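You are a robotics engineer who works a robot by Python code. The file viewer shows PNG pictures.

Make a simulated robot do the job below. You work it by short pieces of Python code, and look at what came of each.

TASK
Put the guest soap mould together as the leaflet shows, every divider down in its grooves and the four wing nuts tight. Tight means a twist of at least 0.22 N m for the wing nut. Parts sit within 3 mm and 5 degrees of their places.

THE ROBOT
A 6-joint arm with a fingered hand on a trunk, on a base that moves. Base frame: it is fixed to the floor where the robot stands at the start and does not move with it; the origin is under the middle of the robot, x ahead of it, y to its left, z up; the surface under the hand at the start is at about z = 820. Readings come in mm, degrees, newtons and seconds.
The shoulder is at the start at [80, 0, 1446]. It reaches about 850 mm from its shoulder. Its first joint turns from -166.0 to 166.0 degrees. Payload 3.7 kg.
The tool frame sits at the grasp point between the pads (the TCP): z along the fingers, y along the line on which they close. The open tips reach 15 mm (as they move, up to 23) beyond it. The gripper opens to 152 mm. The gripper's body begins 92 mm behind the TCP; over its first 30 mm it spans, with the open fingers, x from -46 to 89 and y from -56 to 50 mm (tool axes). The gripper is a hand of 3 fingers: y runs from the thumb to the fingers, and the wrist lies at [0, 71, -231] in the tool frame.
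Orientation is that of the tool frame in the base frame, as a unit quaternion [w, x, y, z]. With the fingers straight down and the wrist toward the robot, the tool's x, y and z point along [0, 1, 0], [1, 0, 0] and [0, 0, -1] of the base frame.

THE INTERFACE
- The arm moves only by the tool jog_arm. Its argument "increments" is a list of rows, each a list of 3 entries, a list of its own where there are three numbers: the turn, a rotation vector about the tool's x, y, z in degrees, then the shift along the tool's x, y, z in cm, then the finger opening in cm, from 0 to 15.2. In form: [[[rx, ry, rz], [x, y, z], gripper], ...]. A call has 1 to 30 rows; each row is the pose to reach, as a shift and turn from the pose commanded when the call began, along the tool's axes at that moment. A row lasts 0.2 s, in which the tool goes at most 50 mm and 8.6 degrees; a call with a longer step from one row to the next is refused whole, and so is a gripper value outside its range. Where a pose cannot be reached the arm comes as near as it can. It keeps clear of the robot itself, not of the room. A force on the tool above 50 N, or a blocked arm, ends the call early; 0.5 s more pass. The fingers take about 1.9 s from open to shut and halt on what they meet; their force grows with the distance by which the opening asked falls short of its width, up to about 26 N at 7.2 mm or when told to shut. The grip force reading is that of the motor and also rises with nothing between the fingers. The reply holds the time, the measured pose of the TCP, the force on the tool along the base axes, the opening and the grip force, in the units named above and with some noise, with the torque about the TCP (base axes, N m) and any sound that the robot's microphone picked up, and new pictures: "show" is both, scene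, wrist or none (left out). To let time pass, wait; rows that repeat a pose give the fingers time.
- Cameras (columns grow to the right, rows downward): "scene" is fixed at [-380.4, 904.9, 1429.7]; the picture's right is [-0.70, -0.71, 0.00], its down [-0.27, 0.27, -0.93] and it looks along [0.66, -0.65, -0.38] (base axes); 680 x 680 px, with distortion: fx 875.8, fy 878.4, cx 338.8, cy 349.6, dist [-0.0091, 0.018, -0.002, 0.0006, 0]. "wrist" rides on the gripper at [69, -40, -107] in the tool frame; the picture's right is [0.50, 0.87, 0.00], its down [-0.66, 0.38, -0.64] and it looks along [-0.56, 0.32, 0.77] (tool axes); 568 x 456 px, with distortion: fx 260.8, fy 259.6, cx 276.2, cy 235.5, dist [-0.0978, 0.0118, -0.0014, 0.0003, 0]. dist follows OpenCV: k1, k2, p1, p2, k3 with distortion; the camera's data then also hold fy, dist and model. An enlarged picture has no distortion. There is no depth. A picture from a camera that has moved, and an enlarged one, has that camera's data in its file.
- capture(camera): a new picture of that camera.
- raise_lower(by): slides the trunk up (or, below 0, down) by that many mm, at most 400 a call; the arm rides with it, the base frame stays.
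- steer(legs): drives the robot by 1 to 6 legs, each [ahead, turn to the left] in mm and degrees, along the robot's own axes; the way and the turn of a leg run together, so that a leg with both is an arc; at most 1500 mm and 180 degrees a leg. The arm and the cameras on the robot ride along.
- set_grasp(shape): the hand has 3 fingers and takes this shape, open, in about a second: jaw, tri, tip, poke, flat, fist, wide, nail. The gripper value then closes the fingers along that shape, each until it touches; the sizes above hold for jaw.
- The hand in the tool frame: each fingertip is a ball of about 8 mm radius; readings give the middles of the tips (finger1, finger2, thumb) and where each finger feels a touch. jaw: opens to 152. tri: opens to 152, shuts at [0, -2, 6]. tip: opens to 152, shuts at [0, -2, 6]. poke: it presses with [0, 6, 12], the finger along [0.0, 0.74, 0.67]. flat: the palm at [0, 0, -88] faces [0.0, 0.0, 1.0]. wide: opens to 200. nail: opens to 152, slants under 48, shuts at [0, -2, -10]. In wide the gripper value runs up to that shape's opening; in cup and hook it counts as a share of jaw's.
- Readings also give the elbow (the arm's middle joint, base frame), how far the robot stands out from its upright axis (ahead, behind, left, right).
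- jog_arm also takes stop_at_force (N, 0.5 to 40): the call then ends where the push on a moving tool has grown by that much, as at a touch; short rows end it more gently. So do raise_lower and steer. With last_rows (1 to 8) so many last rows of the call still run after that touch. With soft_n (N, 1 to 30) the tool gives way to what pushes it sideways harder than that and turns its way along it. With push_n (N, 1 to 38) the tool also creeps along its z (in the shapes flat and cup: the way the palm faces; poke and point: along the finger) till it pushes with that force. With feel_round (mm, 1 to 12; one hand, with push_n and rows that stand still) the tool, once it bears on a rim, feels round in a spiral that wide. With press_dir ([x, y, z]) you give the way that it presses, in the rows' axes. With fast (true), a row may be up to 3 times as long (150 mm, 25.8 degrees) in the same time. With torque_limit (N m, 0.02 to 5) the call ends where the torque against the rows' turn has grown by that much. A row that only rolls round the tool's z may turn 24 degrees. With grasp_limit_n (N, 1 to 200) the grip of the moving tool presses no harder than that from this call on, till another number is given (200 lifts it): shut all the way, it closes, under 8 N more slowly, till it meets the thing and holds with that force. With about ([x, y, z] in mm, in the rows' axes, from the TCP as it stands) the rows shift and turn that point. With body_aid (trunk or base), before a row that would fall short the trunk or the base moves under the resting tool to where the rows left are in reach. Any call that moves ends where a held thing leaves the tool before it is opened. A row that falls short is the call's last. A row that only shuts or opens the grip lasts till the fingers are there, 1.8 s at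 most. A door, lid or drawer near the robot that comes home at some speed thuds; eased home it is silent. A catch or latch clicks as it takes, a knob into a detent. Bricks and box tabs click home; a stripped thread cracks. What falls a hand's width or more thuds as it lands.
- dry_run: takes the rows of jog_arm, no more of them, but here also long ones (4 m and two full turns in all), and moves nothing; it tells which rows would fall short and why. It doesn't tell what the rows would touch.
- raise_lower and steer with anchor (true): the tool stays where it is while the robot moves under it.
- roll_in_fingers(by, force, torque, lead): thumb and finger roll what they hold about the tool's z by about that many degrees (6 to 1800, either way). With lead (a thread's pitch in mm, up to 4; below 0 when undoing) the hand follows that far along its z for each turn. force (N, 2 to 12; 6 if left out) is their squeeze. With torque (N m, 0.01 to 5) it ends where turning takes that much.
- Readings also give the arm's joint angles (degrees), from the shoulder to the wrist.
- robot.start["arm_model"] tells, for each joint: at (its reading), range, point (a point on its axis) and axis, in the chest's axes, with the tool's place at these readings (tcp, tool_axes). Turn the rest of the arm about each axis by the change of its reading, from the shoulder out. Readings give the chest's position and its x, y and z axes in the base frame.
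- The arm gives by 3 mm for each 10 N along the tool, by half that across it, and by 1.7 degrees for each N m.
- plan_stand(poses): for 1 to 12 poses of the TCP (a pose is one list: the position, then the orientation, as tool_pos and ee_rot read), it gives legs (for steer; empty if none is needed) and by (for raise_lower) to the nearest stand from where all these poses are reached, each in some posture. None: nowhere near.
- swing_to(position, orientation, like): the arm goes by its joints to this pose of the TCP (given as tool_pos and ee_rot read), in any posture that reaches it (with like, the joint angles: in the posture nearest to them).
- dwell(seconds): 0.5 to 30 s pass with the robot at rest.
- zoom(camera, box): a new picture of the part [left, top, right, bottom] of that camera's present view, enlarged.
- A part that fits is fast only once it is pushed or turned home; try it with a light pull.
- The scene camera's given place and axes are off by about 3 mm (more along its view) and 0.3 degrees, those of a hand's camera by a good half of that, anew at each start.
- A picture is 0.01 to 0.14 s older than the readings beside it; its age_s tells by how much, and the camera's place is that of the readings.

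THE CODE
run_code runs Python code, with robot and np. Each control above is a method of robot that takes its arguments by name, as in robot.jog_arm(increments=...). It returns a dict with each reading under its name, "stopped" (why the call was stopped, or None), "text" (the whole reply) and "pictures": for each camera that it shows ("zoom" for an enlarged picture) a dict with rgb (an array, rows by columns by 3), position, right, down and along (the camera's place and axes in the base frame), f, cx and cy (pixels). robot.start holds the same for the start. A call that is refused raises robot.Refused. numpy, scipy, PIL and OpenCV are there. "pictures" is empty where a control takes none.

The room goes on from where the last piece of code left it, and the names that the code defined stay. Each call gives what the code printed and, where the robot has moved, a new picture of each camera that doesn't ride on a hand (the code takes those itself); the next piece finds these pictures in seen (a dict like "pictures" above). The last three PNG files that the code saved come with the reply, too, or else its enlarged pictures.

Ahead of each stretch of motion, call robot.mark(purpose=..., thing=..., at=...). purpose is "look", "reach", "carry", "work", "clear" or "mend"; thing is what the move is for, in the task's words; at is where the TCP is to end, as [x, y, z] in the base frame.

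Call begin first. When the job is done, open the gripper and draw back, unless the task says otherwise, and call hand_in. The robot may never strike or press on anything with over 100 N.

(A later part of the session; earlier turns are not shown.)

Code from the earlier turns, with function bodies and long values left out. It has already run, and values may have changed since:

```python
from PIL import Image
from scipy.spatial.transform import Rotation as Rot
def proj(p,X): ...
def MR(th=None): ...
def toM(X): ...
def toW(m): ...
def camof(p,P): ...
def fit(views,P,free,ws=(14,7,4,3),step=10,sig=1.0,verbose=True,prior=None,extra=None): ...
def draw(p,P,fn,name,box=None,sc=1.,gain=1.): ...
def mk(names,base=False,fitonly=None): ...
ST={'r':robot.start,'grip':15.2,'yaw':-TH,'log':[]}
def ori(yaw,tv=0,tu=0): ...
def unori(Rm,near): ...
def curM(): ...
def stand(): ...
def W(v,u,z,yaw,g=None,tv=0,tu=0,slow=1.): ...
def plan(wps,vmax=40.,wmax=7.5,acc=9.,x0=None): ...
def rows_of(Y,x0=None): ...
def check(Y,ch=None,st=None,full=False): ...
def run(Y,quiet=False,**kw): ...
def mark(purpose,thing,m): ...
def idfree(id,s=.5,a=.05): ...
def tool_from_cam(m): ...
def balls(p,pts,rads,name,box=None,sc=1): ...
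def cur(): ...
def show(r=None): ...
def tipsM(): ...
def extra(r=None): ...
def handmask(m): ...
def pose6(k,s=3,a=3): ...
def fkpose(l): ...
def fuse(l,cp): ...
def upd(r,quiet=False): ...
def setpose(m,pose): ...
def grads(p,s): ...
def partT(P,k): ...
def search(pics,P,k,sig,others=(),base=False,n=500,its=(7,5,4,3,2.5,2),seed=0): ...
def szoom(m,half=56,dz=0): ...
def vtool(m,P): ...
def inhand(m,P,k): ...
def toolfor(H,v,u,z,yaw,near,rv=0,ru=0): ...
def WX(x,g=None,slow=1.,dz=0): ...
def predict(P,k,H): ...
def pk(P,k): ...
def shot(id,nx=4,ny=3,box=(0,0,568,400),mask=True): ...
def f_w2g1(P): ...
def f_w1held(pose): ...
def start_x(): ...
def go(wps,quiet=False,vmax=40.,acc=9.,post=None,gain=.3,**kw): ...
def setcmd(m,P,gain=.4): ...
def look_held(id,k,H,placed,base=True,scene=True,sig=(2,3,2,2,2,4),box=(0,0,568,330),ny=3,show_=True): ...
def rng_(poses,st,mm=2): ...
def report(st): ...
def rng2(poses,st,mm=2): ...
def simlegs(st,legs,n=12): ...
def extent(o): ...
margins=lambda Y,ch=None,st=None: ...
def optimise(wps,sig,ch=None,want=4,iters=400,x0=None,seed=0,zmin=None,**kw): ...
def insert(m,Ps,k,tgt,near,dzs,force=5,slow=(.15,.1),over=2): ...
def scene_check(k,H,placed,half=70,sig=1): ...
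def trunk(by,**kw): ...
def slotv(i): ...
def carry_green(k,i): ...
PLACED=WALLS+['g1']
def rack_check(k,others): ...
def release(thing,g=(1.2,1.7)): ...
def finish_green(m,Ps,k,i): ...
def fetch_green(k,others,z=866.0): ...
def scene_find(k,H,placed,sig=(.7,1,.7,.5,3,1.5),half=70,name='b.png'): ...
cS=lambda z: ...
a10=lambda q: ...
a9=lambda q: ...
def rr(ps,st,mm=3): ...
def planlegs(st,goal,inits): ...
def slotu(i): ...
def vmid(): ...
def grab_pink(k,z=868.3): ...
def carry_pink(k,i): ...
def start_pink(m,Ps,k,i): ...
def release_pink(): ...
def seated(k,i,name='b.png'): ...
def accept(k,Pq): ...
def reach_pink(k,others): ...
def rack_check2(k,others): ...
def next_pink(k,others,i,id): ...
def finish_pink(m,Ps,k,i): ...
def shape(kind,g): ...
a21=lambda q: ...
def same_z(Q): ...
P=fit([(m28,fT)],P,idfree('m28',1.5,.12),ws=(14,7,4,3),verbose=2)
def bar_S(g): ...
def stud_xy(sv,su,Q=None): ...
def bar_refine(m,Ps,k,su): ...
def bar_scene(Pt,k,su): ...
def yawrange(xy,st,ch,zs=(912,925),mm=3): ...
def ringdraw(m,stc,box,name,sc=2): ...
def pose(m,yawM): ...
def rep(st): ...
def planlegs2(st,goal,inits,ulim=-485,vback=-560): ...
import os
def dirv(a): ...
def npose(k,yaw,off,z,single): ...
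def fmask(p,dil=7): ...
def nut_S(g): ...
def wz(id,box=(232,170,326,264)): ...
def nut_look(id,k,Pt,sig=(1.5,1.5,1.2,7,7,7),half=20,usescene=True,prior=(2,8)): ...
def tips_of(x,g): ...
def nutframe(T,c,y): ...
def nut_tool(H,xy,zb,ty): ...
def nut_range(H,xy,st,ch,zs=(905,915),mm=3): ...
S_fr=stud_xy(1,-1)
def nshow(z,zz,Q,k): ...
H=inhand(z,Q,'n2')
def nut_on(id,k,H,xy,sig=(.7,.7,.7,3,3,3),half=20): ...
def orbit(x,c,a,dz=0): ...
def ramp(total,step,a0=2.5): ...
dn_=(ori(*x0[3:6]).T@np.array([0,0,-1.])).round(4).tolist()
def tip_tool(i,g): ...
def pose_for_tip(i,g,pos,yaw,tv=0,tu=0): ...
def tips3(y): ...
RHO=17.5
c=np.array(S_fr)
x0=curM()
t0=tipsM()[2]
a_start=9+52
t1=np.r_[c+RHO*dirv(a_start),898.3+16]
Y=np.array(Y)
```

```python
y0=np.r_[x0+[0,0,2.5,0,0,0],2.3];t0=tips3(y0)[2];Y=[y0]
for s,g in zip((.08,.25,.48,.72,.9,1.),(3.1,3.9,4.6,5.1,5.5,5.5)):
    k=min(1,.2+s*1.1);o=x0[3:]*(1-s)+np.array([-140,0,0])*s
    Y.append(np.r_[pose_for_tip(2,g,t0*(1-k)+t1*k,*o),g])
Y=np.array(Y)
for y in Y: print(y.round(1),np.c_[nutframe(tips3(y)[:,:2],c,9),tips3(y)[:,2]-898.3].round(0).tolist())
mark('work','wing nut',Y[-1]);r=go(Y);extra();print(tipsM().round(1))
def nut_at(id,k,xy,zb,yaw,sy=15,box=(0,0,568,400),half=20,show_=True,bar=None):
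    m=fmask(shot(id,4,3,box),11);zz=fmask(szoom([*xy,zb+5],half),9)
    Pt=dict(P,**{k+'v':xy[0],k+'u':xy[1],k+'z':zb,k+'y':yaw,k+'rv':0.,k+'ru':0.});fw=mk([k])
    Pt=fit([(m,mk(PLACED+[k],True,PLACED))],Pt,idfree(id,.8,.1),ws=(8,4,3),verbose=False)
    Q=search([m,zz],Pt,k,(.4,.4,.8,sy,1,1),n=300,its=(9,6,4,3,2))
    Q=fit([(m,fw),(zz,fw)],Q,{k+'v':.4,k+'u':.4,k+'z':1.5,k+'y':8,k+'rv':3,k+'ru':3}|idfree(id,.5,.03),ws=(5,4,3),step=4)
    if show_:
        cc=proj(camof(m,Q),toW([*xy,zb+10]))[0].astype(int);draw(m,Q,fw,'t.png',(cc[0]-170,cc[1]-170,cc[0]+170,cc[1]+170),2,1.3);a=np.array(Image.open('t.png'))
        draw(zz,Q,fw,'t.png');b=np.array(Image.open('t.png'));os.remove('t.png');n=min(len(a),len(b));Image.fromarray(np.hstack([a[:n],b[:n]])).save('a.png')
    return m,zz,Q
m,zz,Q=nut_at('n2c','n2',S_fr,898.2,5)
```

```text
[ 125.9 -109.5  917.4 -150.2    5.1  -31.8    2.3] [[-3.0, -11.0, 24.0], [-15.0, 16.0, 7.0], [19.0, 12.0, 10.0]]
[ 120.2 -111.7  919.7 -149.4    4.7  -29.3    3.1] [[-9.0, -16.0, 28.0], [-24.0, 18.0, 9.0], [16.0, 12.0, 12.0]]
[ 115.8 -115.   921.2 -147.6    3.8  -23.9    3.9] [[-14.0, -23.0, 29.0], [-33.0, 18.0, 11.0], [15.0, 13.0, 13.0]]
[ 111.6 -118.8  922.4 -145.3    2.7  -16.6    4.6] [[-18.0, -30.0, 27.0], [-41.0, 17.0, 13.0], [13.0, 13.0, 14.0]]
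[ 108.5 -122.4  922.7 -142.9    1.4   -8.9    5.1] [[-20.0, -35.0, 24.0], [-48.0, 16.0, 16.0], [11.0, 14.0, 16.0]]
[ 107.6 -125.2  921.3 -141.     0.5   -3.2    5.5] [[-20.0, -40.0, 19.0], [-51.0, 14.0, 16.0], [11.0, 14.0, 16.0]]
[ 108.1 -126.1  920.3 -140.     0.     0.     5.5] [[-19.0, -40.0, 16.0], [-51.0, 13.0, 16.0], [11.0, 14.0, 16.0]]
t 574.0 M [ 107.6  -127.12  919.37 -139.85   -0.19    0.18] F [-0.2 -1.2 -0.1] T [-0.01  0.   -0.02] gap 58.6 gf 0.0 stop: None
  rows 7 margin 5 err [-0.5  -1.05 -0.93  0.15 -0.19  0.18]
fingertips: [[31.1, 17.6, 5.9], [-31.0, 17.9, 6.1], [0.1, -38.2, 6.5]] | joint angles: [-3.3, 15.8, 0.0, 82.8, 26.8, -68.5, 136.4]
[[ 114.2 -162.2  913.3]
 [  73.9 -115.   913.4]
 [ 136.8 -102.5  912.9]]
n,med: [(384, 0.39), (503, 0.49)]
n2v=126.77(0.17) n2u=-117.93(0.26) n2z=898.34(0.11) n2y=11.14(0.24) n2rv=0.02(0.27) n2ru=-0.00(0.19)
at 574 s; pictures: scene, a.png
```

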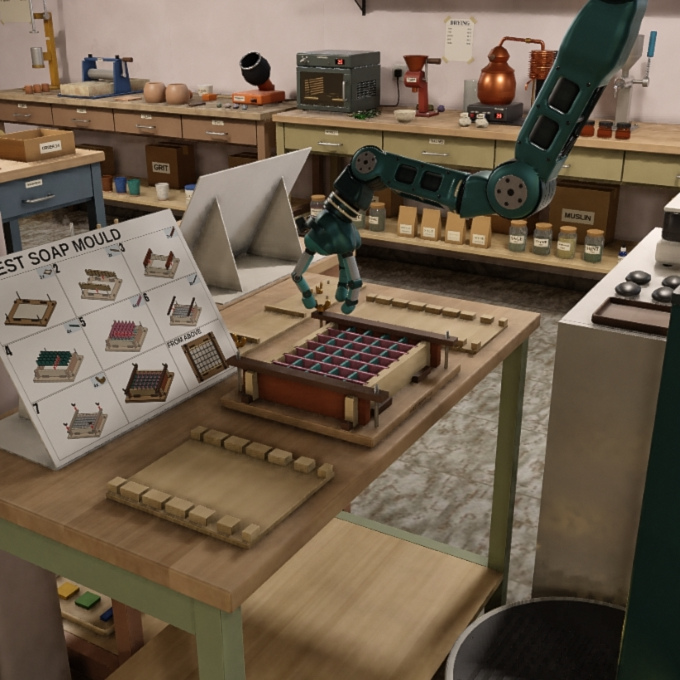

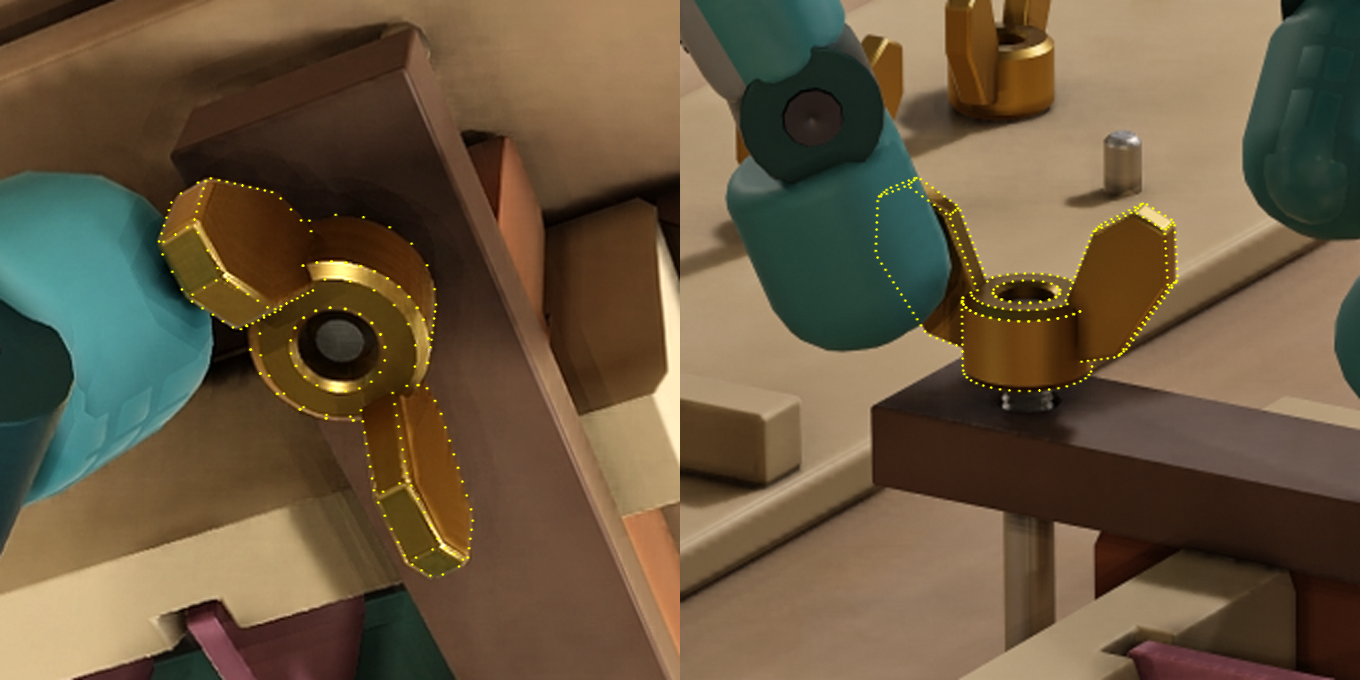

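```python
def crank_rows(c,i,total,zb,pitch,step=15,rho=17.5,hz=16,a0=None):
    x=start_x();off=ori(*x[3:6])@np.array(ST['r']['fingertips'][i]);t=x[:3]+off
    a0=np.degrees(np.arctan2(*(t[:2]-c)[::-1])) if a0 is None else a0;r0=np.linalg.norm(t[:2]-c);Y=[]
    for a in ramp(-total,step,step/2.6):
        k=min(1,-a/45.);p=np.r_[c+(r0*(1-k)+rho*k)*dirv(a0+a),t[2]*(1-k)+k*(zb+hz)+pitch*a/360]
        Y.append(np.r_[p-off,x[3:],ST['grip']])
    return np.array(Y)
Y=crank_rows(c,2,375,898.3,1.2);check(Y)
r=go(Y,stop_at_force=3.5);extra();print(tipsM().round(1))
t=tipsM()[2];az=np.degrees(np.arctan2(*(t[:2]-c)[::-1]));print('az',az,np.linalg.norm(t[:2]-c))
m,zz,Q=nut_at('n2c','n2',S_fr,897.5,az-38,sy=25)
```

```text
27 rows; min margin 34.9 at row 21; max joint step 1
t 579.7 M [ 110.34 -129.75  919.44 -139.72   -0.18    0.23] F [0.  2.4 0.2] T [-0.04  0.02  0.08] gap 56.5 gf 0.1 stop: None
  rows 27 margin 35 err [-0.15  1.14 -0.12  0.24 -0.12  0.17]
fingertips: [[31.1, 17.6, 5.9], [-31.0, 17.9, 6.1], [0.2, -37.7, 7.0]] | touch: [-, -, [5.8, -34.4, 6.4]] | joint angles: [-2.9, 16.4, 0.0, 81.7, 27.2, -68.3, 135.7]
[[ 117.  -164.8  913.4]
 [  76.6 -117.7  913.5]
 [ 139.2 -105.5  912.4]]
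az 46.59100481774596 17.71043980640029
n,med: [(354, 0.39), (509, 0.49)]
n2v=126.71(0.17) n2u=-117.92(0.26) n2z=897.35(0.11) n2y=15.13(0.28) n2rv=0.00(0.28) n2ru=0.14(0.19)
at 580 s; pictures: scene, a.png
```

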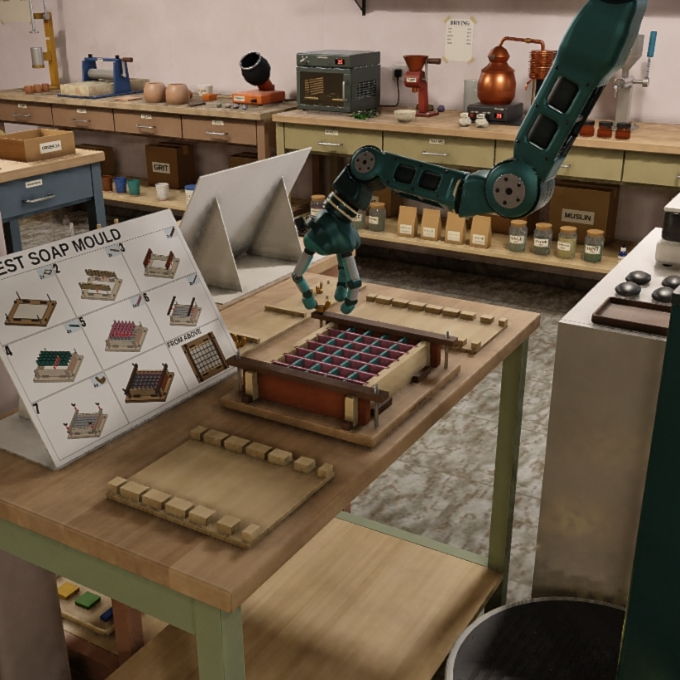

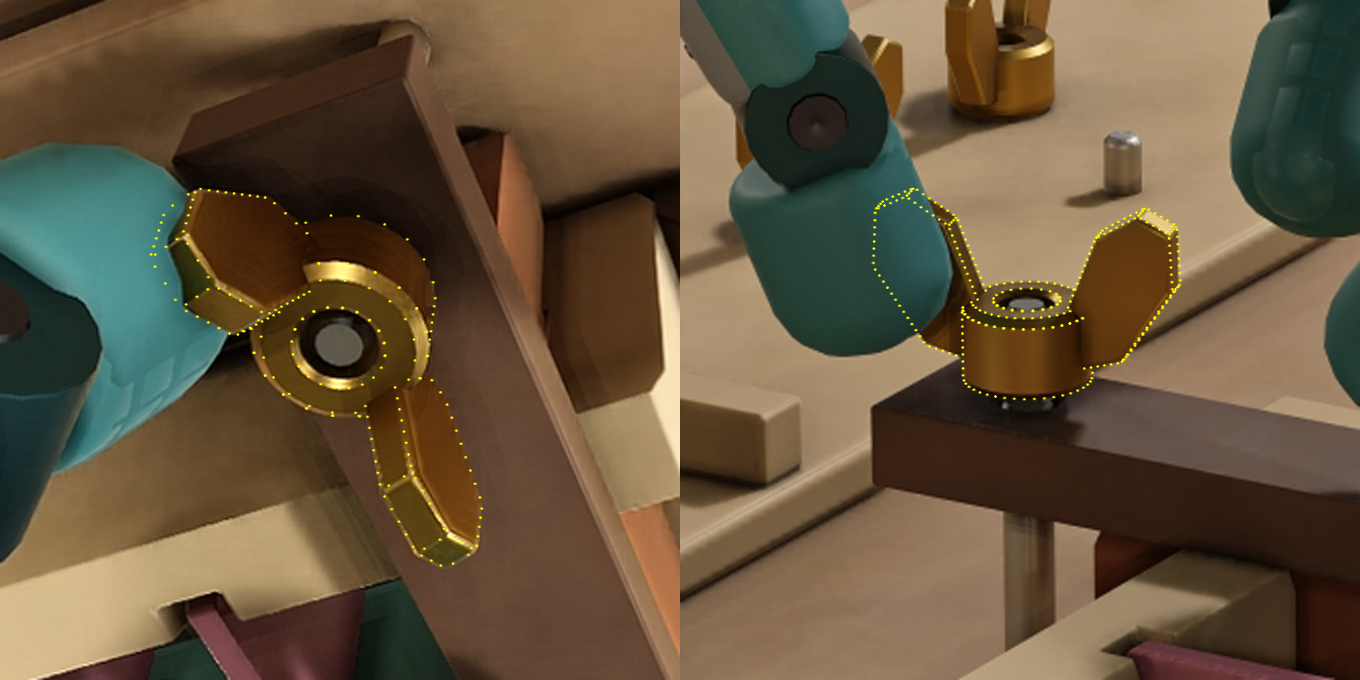

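```python
Y=crank_rows(c,2,655,897.35,1.0,step=24);check(Y)
r=go(Y,stop_at_force=6);extra();print(tipsM().round(1))
t=tipsM()[2];az=np.degrees(np.arctan2(*(t[:2]-c)[::-1]));print('az',az,np.linalg.norm(t[:2]-c))
m,zz,Q=nut_at('n2c','n2',S_fr,895.6,az-33,sy=25)
```

```text
29 rows; min margin 34.9 at row 12; max joint step 2
t 588.2 M [  90.33 -126.09  916.77 -139.84   -0.31    0.22] F [-2.  -0.8 -0.1] T [-0.   -0.01  0.04] gap 55.2 gf 0.1 stop: None
  rows 29 margin 35 err [-2.03 -0.11 -1.76  0.04 -0.22  0.11]
fingertips: [[31.1, 17.6, 5.9], [-31.0, 17.9, 6.1], [0.7, -35.5, 5.6]] | touch: [-, -, [6.9, -43.8, -0.8]] | joint angles: [-3.5, 12.9, 0.0, 86.2, 26.6, -69.0, 137.0]
[[  96.9 -161.2  910.7]
 [  56.6 -113.9  910.9]
 [ 117.9 -103.7  911.1]]
az 121.98423095519256 17.274156607960514
n,med: [(392, 0.38), (130, 0.77)]
n2v=126.89(0.18) n2u=-117.80(0.27) n2z=895.53(0.15) n2y=76.34(0.28) n2rv=-0.06(0.36) n2ru=-0.05(0.36)
at 588 s; pictures: scene, a.png
```

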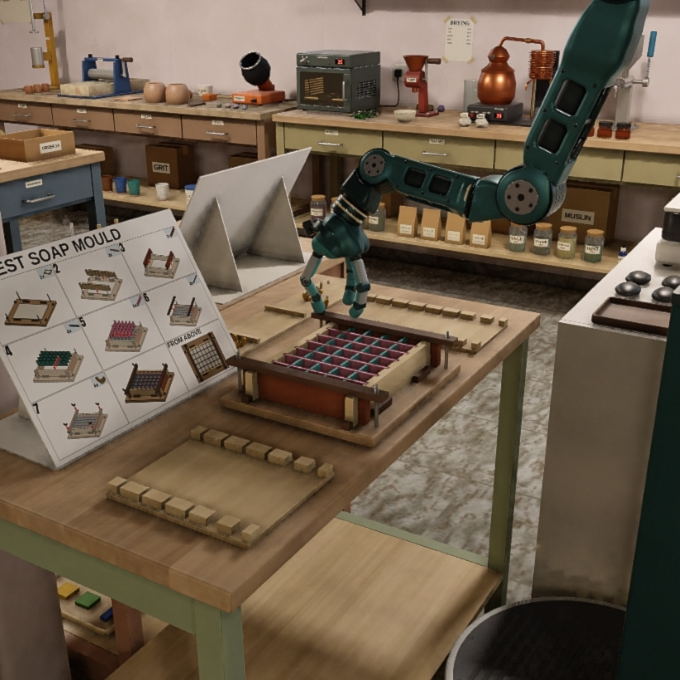

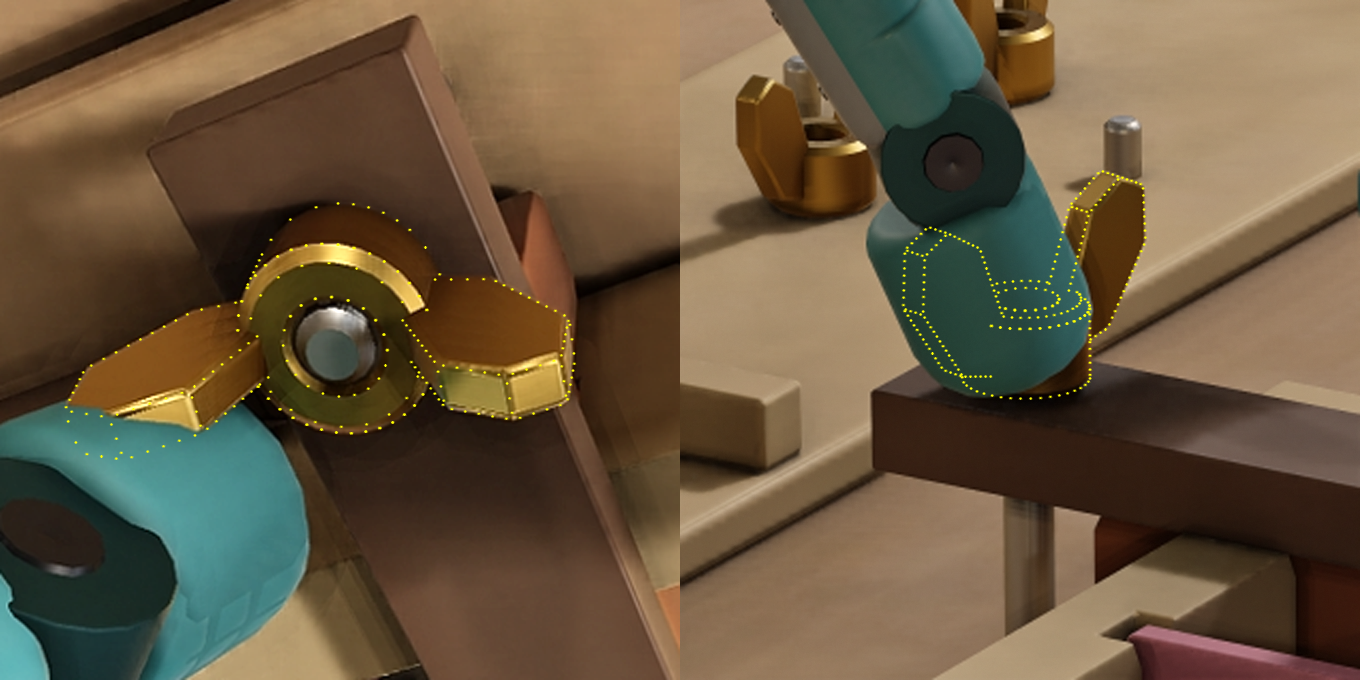

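```python
Y=crank_rows(c,2,380,895.5,1.0,step=14);check(Y)
r=go(Y,stop_at_force=3);extra();print(tipsM().round(1))
t=tipsM()[2];az=np.degrees(np.arctan2(*(t[:2]-c)[::-1]));print('az',az,np.linalg.norm(t[:2]-c))
m,zz,Q=nut_at('n2c','n2',S_fr,895,az-36,sy=25)
```

```text
29 rows; min margin 34.9 at row 1; max joint step 1
t 593.1 M [  88.6  -155.17  915.22 -139.93   -0.26    0.18] F [ 0.5 -1.1  0.8] T [0.03 0.01 0.01] gap 55.6 gf 0.0 stop: stopped in row 21: the force on the tool changed by as much as was asked; the commanded pose now lies on the row's line, as far along as the tool got
  rows 29 margin 35 err [-0.46 -0.51 -1.22 -0.06 -0.1   0.04]
fingertips: [[31.1, 17.6, 5.9], [-31.0, 17.9, 6.1], [0.0, -35.1, 5.9]] | joint angles: [0.9, 12.7, 0.0, 86.2, 28.7, -70.7, 132.8] | stopped in row 21: the force on the tool changed by as much as was asked; the commanded pose now lies on the row's line, as far along as the tool got
[[  95.1 -190.3  909.2]
 [  54.9 -142.9  909.3]
 [ 115.4 -132.6  909.3]]
az -129.269301496733 18.324957686592345
n,med: [(215, 0.45), (474, 0.54)]
n2v=126.78(0.17) n2u=-117.97(0.26) n2z=894.83(0.12) n2y=-173.74(0.30) n2rv=0.15(0.33) n2ru=-0.28(0.21)
at 593 s; pictures: scene, a.png
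```

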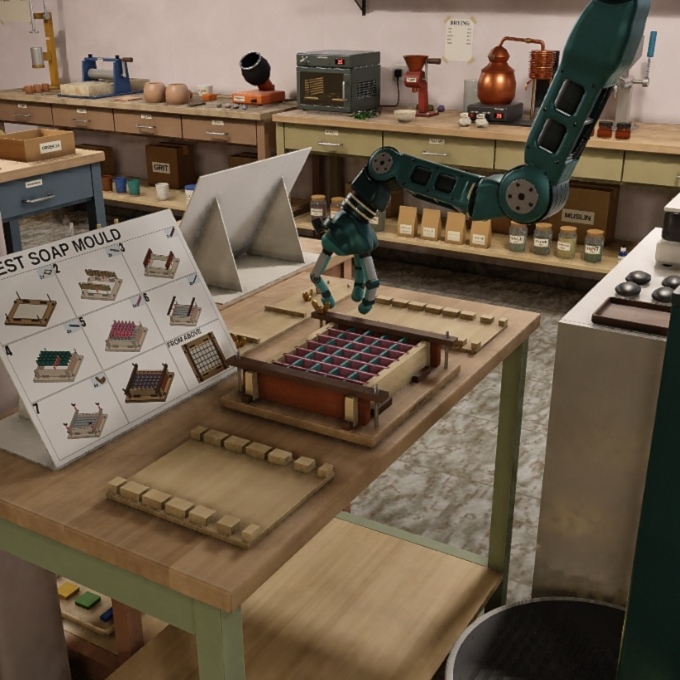

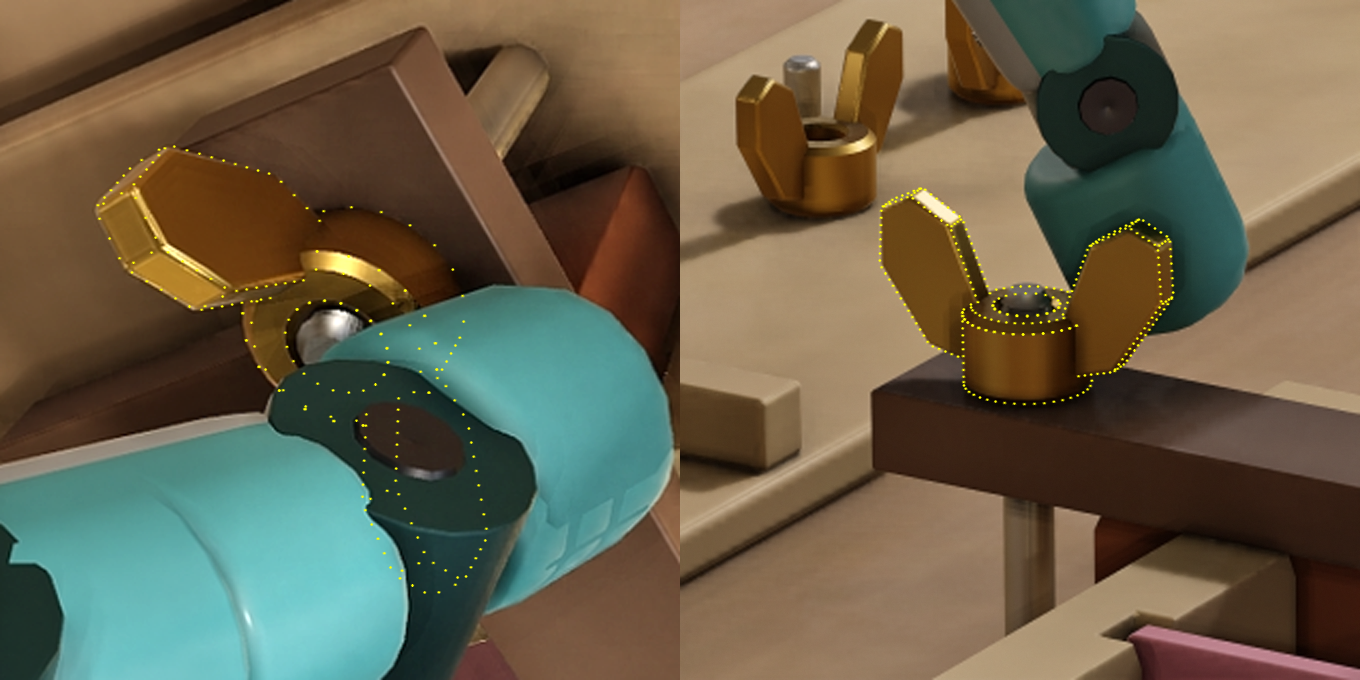

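```python
def couple_pose(c,wy,case,zb,yaw_near,g=2.3,daz=50,hz=15.5,bias=1.0):
    """two tips behind opposite wings (wing direction wy); case=+1/-1: side on which the hand's middle lies"""
    r=g*5+8.0;a=wy+daz;side=a+90*case;ctr=np.array(c)+.5*r*dirv(side)
    yaw=side+180;yaw+=120*np.round((yaw_near-yaw)/120)
    # the finger that pushes along its closing way is the softer one
    soft=max((a,a+180),key=lambda b:-dirv(b-daz-90)@(np.array(c)+r*.866*dirv(b)-ctr))
    ctr=ctr+bias*dirv(soft-daz-90)
    return np.r_[ctr,zb+hz+6,yaw,0,0]
c=np.array([126.85,-118.1]);wy=Q['n2y']+180
xc=couple_pose(c,wy,-1,894.8,-95);print(xc,nutframe(tips3(np.r_[xc,2.3])[:,:2],c,wy).round(1).tolist())
x0=start_x();mark('reach','wing nut',xc)
go([W(x0[0]+3,x0[1]-1,932,-137,5.0,slow=.5),W(*((x0+xc)[:2]/2),940,-115,3.4,slow=.6),WX(xc,2.3,slow=.4,dz=19)]);extra()
m,zz,Q=nut_at('n2c','n2',S_fr,894.8,wy,sy=4)
tv_=vtool(m,Q);print(nutframe(np.array([toM(tv_[0]+tv_[1]@np.array(t)) for t in ST['r']['fingertips']])[:,:2],pk(Q,'n2')[:2],Q['n2y']).round(1).tolist())
```

```text
[ 135.07 -124.51  916.3   -93.74    0.      0.  ] [[22.6, -20.0], [-11.1, -14.0], [10.9, 12.2]]
t 596.5 M [ 134.92 -126.09  934.76  -93.98    0.18   -0.2 ] F [-0.1 -0.2 -0.3] T [-0.03 -0.01  0.03] gap 22.2 gf 0.1 stop: None
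  rows 15 margin 24 err [-0.15 -1.58 -0.54 -0.25  0.18 -0.2 ]
fingertips: [[16.4, 8.8, 6.0], [-16.3, 10.0, 6.5], [0.2, -19.6, 6.8]] | joint angles: [-0.7, 30.5, 0.0, 62.2, 39.8, -91.2, 92.4]
n,med: [(206, 0.7), (520, 0.51)]
n2v=126.93(0.17) n2u=-118.08(0.27) n2z=894.78(0.12) n2y=6.61(0.28) n2rv=-0.14(0.35) n2ru=-0.18(0.21)
[[22.1, -21.0], [-10.3, -16.2], [11.3, 9.9]]
at 596 s; pictures: scene, a.png
```

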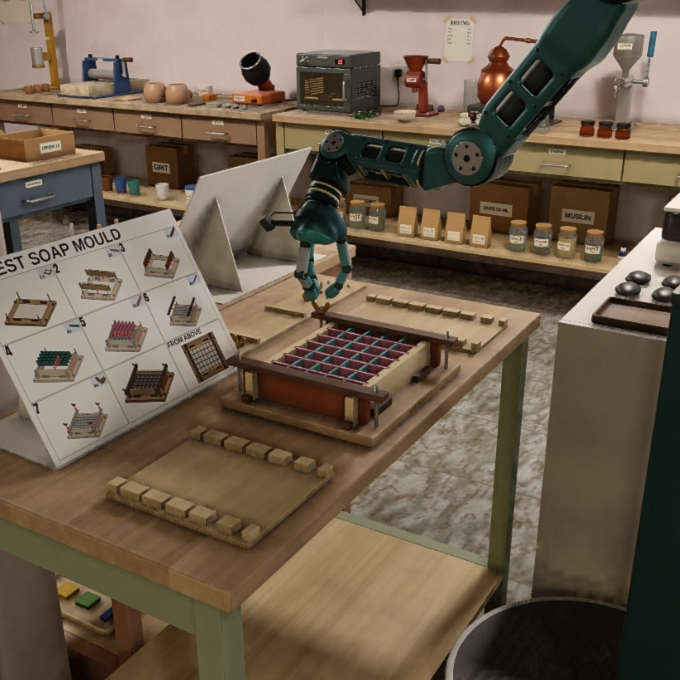

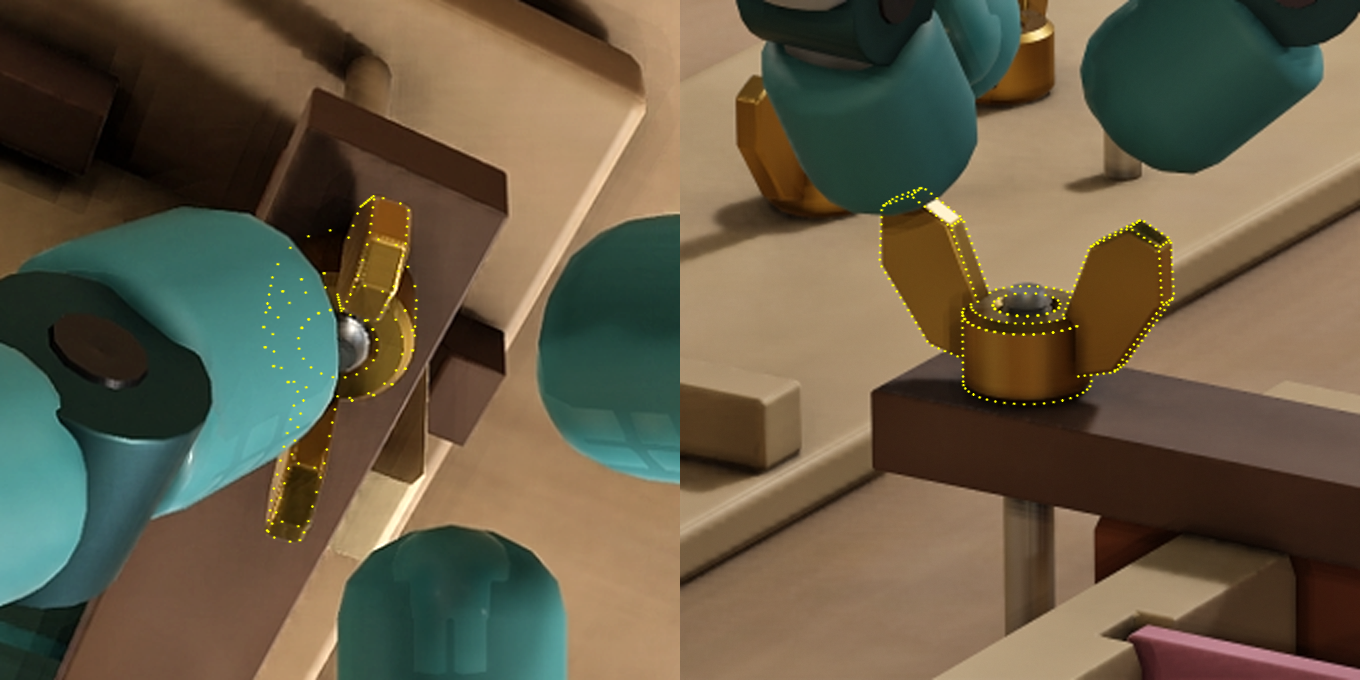

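```python
setcmd(m,Q,.6)
r=go([WX(xc,slow=.12,dz=13),WX(xc,slow=.12)],stop_at_force=3,grasp_limit_n=40);extra()
m,zz,Q=nut_at('n2c','n2',S_fr,894.8,wy,sy=4)
def tips_nut(m,Q,k):
    tv_=vtool(m,Q);T=np.array([toM(tv_[0]+tv_[1]@np.array(t)) for t in ST['r']['fingertips']]);o=np.c_[nutframe(T[:,:2],pk(Q,k)[:2],Q[k+'y']),T[:,2]-Q[k+'z']];print('tips',o.round(1).tolist());return o
tips_nut(m,Q,'n2')
```

```text
visual tool [ 135.48 -126.45  934.91  -93.92    0.17   -0.16] minus fused [ 0.56 -0.35  0.15  0.06 -0.01  0.03] minus chain [ 0.45 -1.46 -0.23 -0.11  0.11 -0.1 ]
t 597.8 M [ 134.32 -123.79  916.79  -93.49    0.03   -0.17] F [0.6 0.8 0. ] T [-0.01 -0.01  0.03] gap 22.2 gf 0.1 stop: None
  rows 5 margin 25 err [-0.75  0.72  0.49  0.25  0.03 -0.17]
fingertips: [[16.9, 10.2, 5.7], [-17.8, 10.5, 5.4], [0.2, -19.6, 6.8]] | joint angles: [-0.9, 31.1, 0.0, 57.0, 39.9, -88.0, 89.4]
n,med: [(297, 0.54), (303, 0.44)]
n2v=126.80(0.18) n2u=-117.95(0.27) n2z=894.83(0.12) n2y=6.87(0.26) n2rv=-0.15(0.33) n2ru=-0.03(0.28)
tips [[21.9, -20.6, 16.0], [-12.3, -14.6, 16.2], [10.8, 11.7, 14.7]]
at 598 s; pictures: scene, a.png
```

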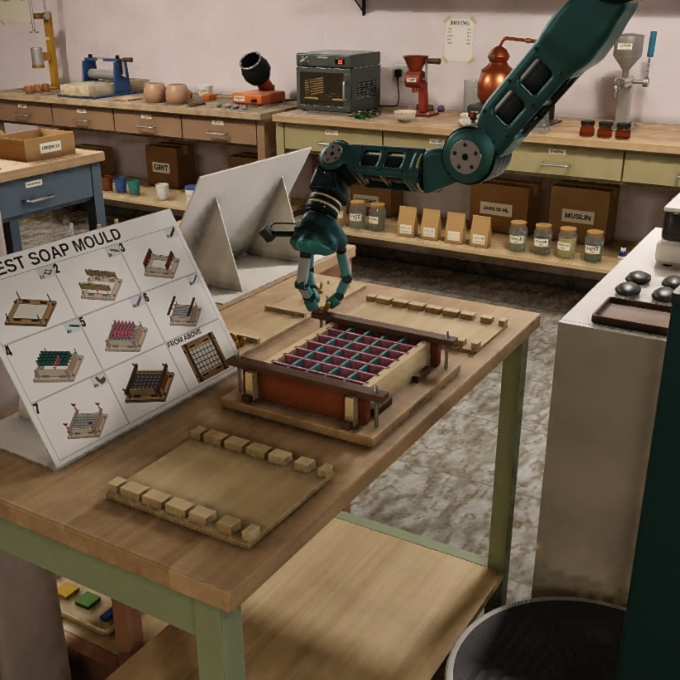

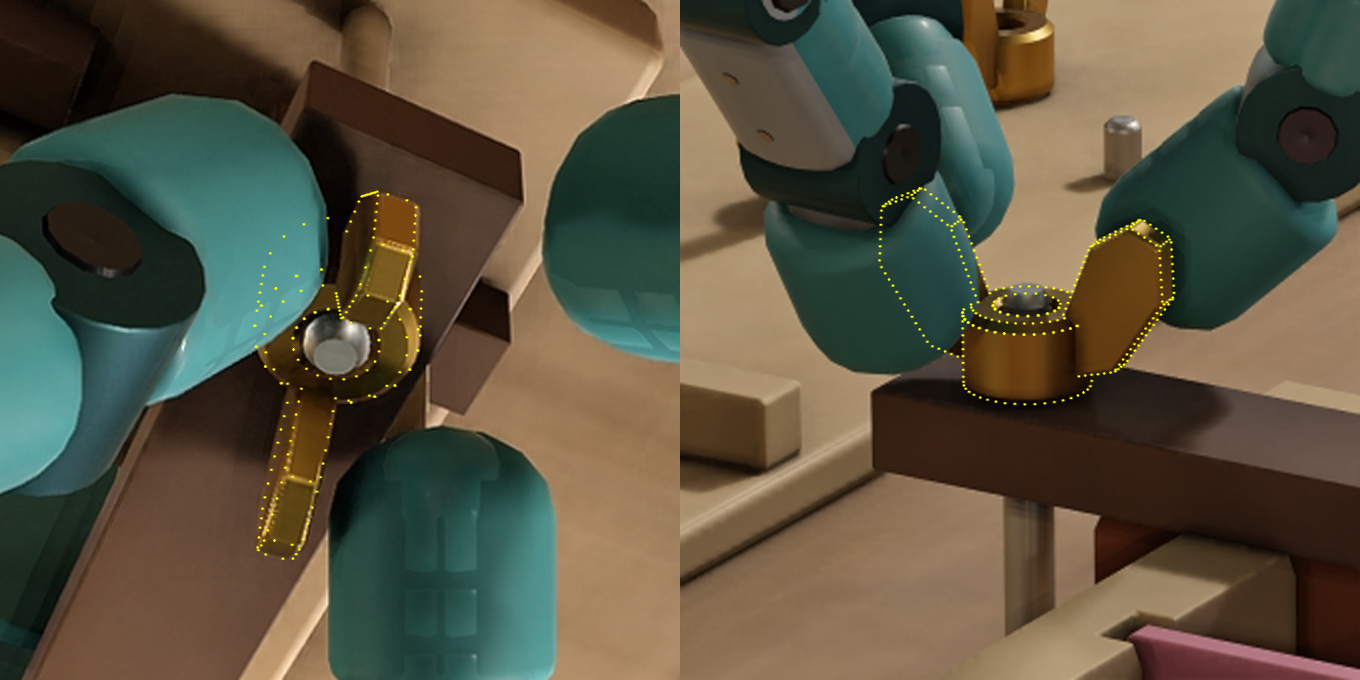

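```python
c=pk(Q,'n2')[:2];x0=start_x();sh=.8*dirv(wy)
angs=-np.r_[3,7,11,np.arange(13.5,46,2.)]
Y=np.array([np.r_[orbit(x0+np.r_[sh*min(1,-a/10),0,0,0,0],c,a),2.3] for a in angs]);check(Y)
mark('work','wing nut',Y[-1])
r=go(Y,torque_limit=0.28);extra()
def tq(c):
    r=ST['r'];F=np.array(r.get('mean force',r['wrist_force']))@MR();T=np.array(r['ft_torque'])@MR();d=curM()[:2]-c
    print('F',F.round(1),'Tz about stud %.3f'%(T[2]+(d[0]*F[1]-d[1]*F[0])/1000))
tq(c);m,zz,Q=nut_at('n2c','n2',S_fr,894.8,wy-6,sy=12);tips_nut(m,Q,'n2')
```

```text
20 rows; min margin 28.6 at row 0; max joint step 4
t 602.2 M [ 127.42 -127.8   916.64 -139.26   -0.14   -0.06] F [0.3 2.5 0.5] T [ 0.02 -0.03 -0.01] gap 23.2 gf 0.1 stop: None
  rows 20 margin 29 err [-1.11  0.84  0.19 -0.1  -0.11 -0.02]
fingertips: [[16.9, 10.2, 5.7], [-17.8, 10.5, 5.4], [0.2, -19.6, 6.8]] | touch: [-, -, [2.4, -13.4, 5.9]] | joint angles: [-3.3, 19.6, 0.0, 76.4, 27.4, -66.4, 134.5]
F [0.3 2.5 0.5] Tz about stud -0.005
n,med: [(258, 0.38), (382, 0.45)]
n2v=126.81(0.18) n2u=-117.89(0.27) n2z=894.74(0.12) n2y=-21.03(0.23) n2rv=0.32(0.34) n2ru=-0.14(0.27)
tips [[14.8, -26.2, 16.0], [-15.9, -10.0, 16.3], [14.1, 8.0, 14.8]]
at 602 s; pictures: scene, a.png
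```

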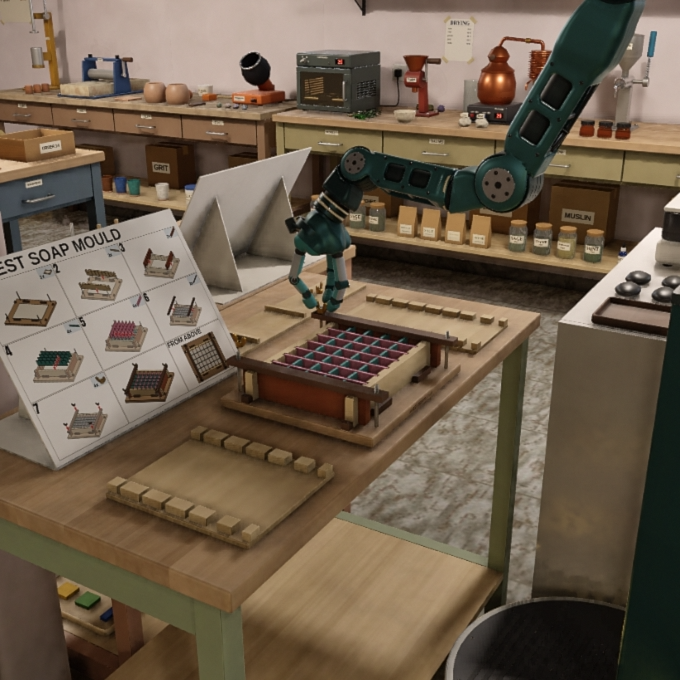

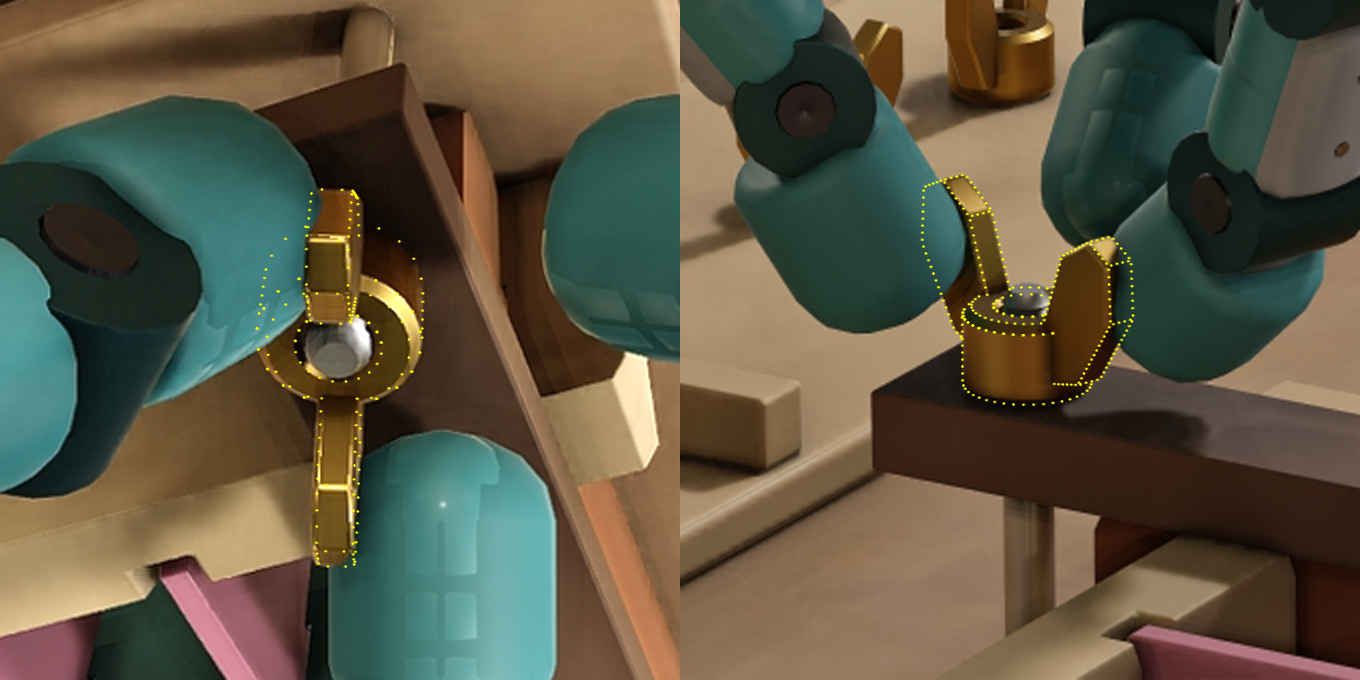

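```python
x0=start_x()
angs=-np.r_[2,np.arange(4.5,23,2.5)]
Y=np.array([np.r_[orbit(x0,c,a),2.3] for a in angs]);check(Y)
r=go(Y,torque_limit=0.28);extra()
tq(c);m,zz,Q=nut_at('n2c','n2',S_fr,894.7,Q['n2y']-18,sy=8);tips_nut(m,Q,'n2')
```

```text
9 rows; min margin 10.4 at row 8; max joint step 3
t 604.4 M [ 124.39 -127.66  916.86 -161.12    0.3     0.27] F [ 0.4  2.2 -0.2] T [-0.03  0.02  0.01] gap 23.9 gf 0.0 stop: None
  rows 9 margin 11 err [-0.02  0.85  0.41  0.04  0.35  0.3 ]
fingertips: [[16.9, 10.2, 5.7], [-17.8, 10.5, 5.4], [0.2, -19.6, 6.8]] | touch: [-, -, [2.6, -13.6, 5.9]] | joint angles: [-6.5, 16.2, 0.0, 81.3, 12.2, -58.8, 161.4]
F [ 0.4  2.2 -0.2] Tz about stud 0.008
n,med: [(280, 0.54), (375, 0.4)]
n2v=126.70(0.18) n2u=-117.79(0.27) n2z=894.72(0.12) n2y=-46.58(0.16) n2rv=0.11(0.28) n2ru=0.06(0.25)
tips [[17.2, -25.4, 15.7], [-14.5, -11.3, 16.0], [14.3, 8.6, 14.8]]
at 604 s; pictures: scene, a.png
```

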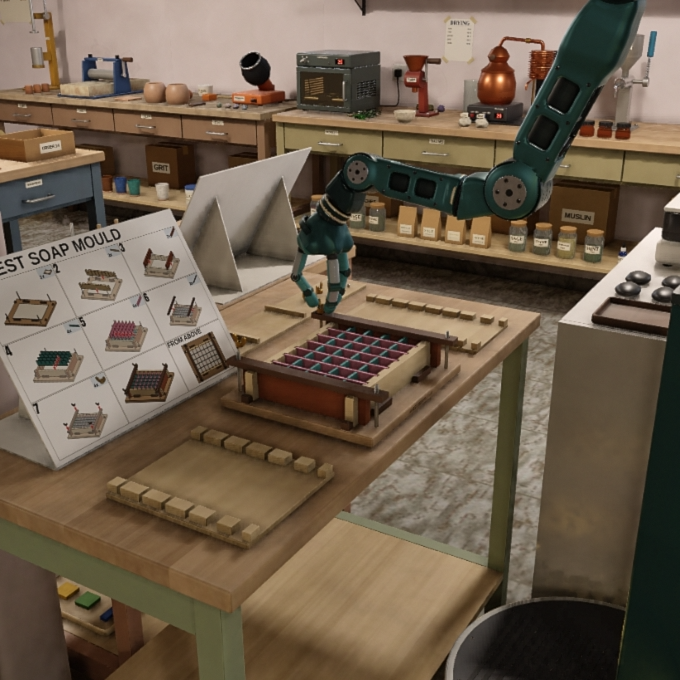

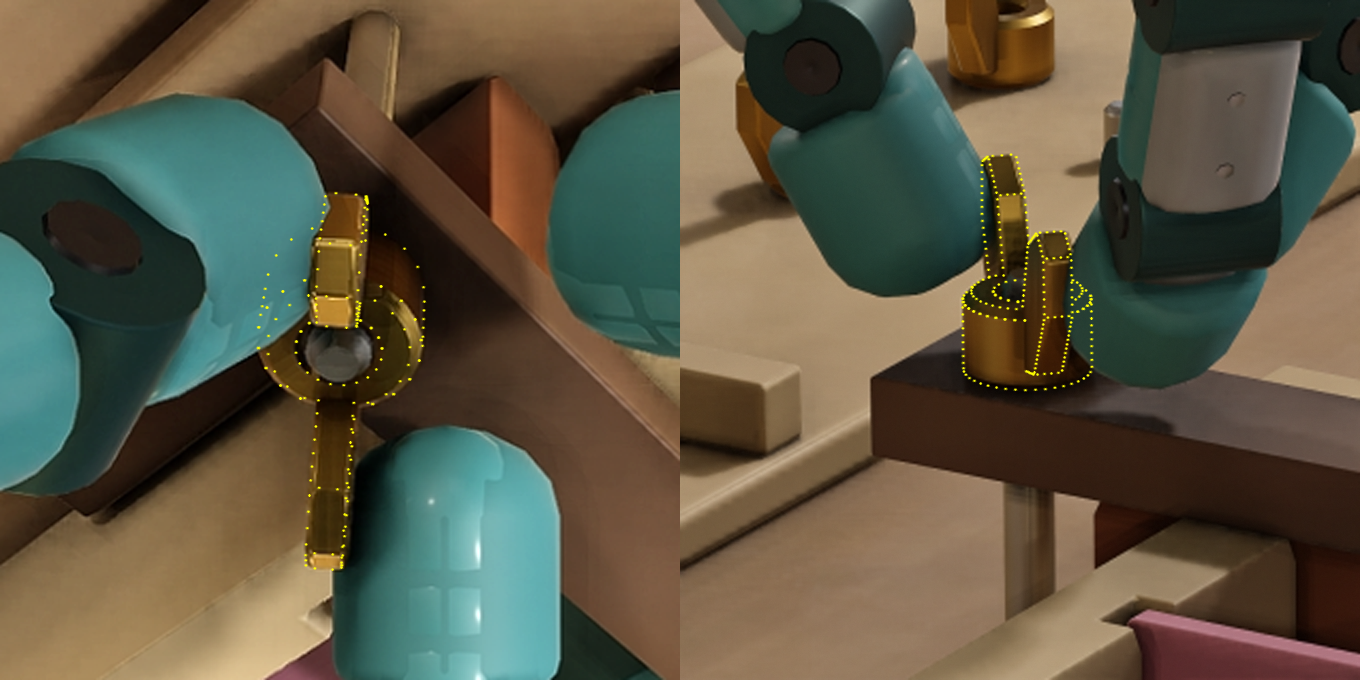

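```python
Pr=bar_scene(dict(P),'B1',-1)
zb=szoom([*S_fr,897],9);print(zb['f']);Image.fromarray(np.clip(zb['rgb']*1.8,0,255).astype(np.uint8)).save('b.png')
print({k:round(P[k],2) for k in P if k[0]=='B'})
```

```text
n,med: [(224, 0.25), (442, 0.43)]
B1v=3.27(0.32) B1u=-119.65(0.62) B1z=885.23(0.27) B1y=90.25(0.07) B1rv=0.17(0.03) B1ru=-0.07(0.18)
13579.1
{'B1v': 2.51, 'B1u': -118.18, 'B1y': 90.06, 'B1z': 885.64, 'B2v': np.float64(2.92), 'B2u': np.float64(130.21), 'B2y': 90.2, 'B2z': 884.93, 'B1rv': 0.06, 'B2rv': 0, 'B2ru': 0, 'B1ru': -0.31}
at 604 s; pictures: a.png, b.png
```

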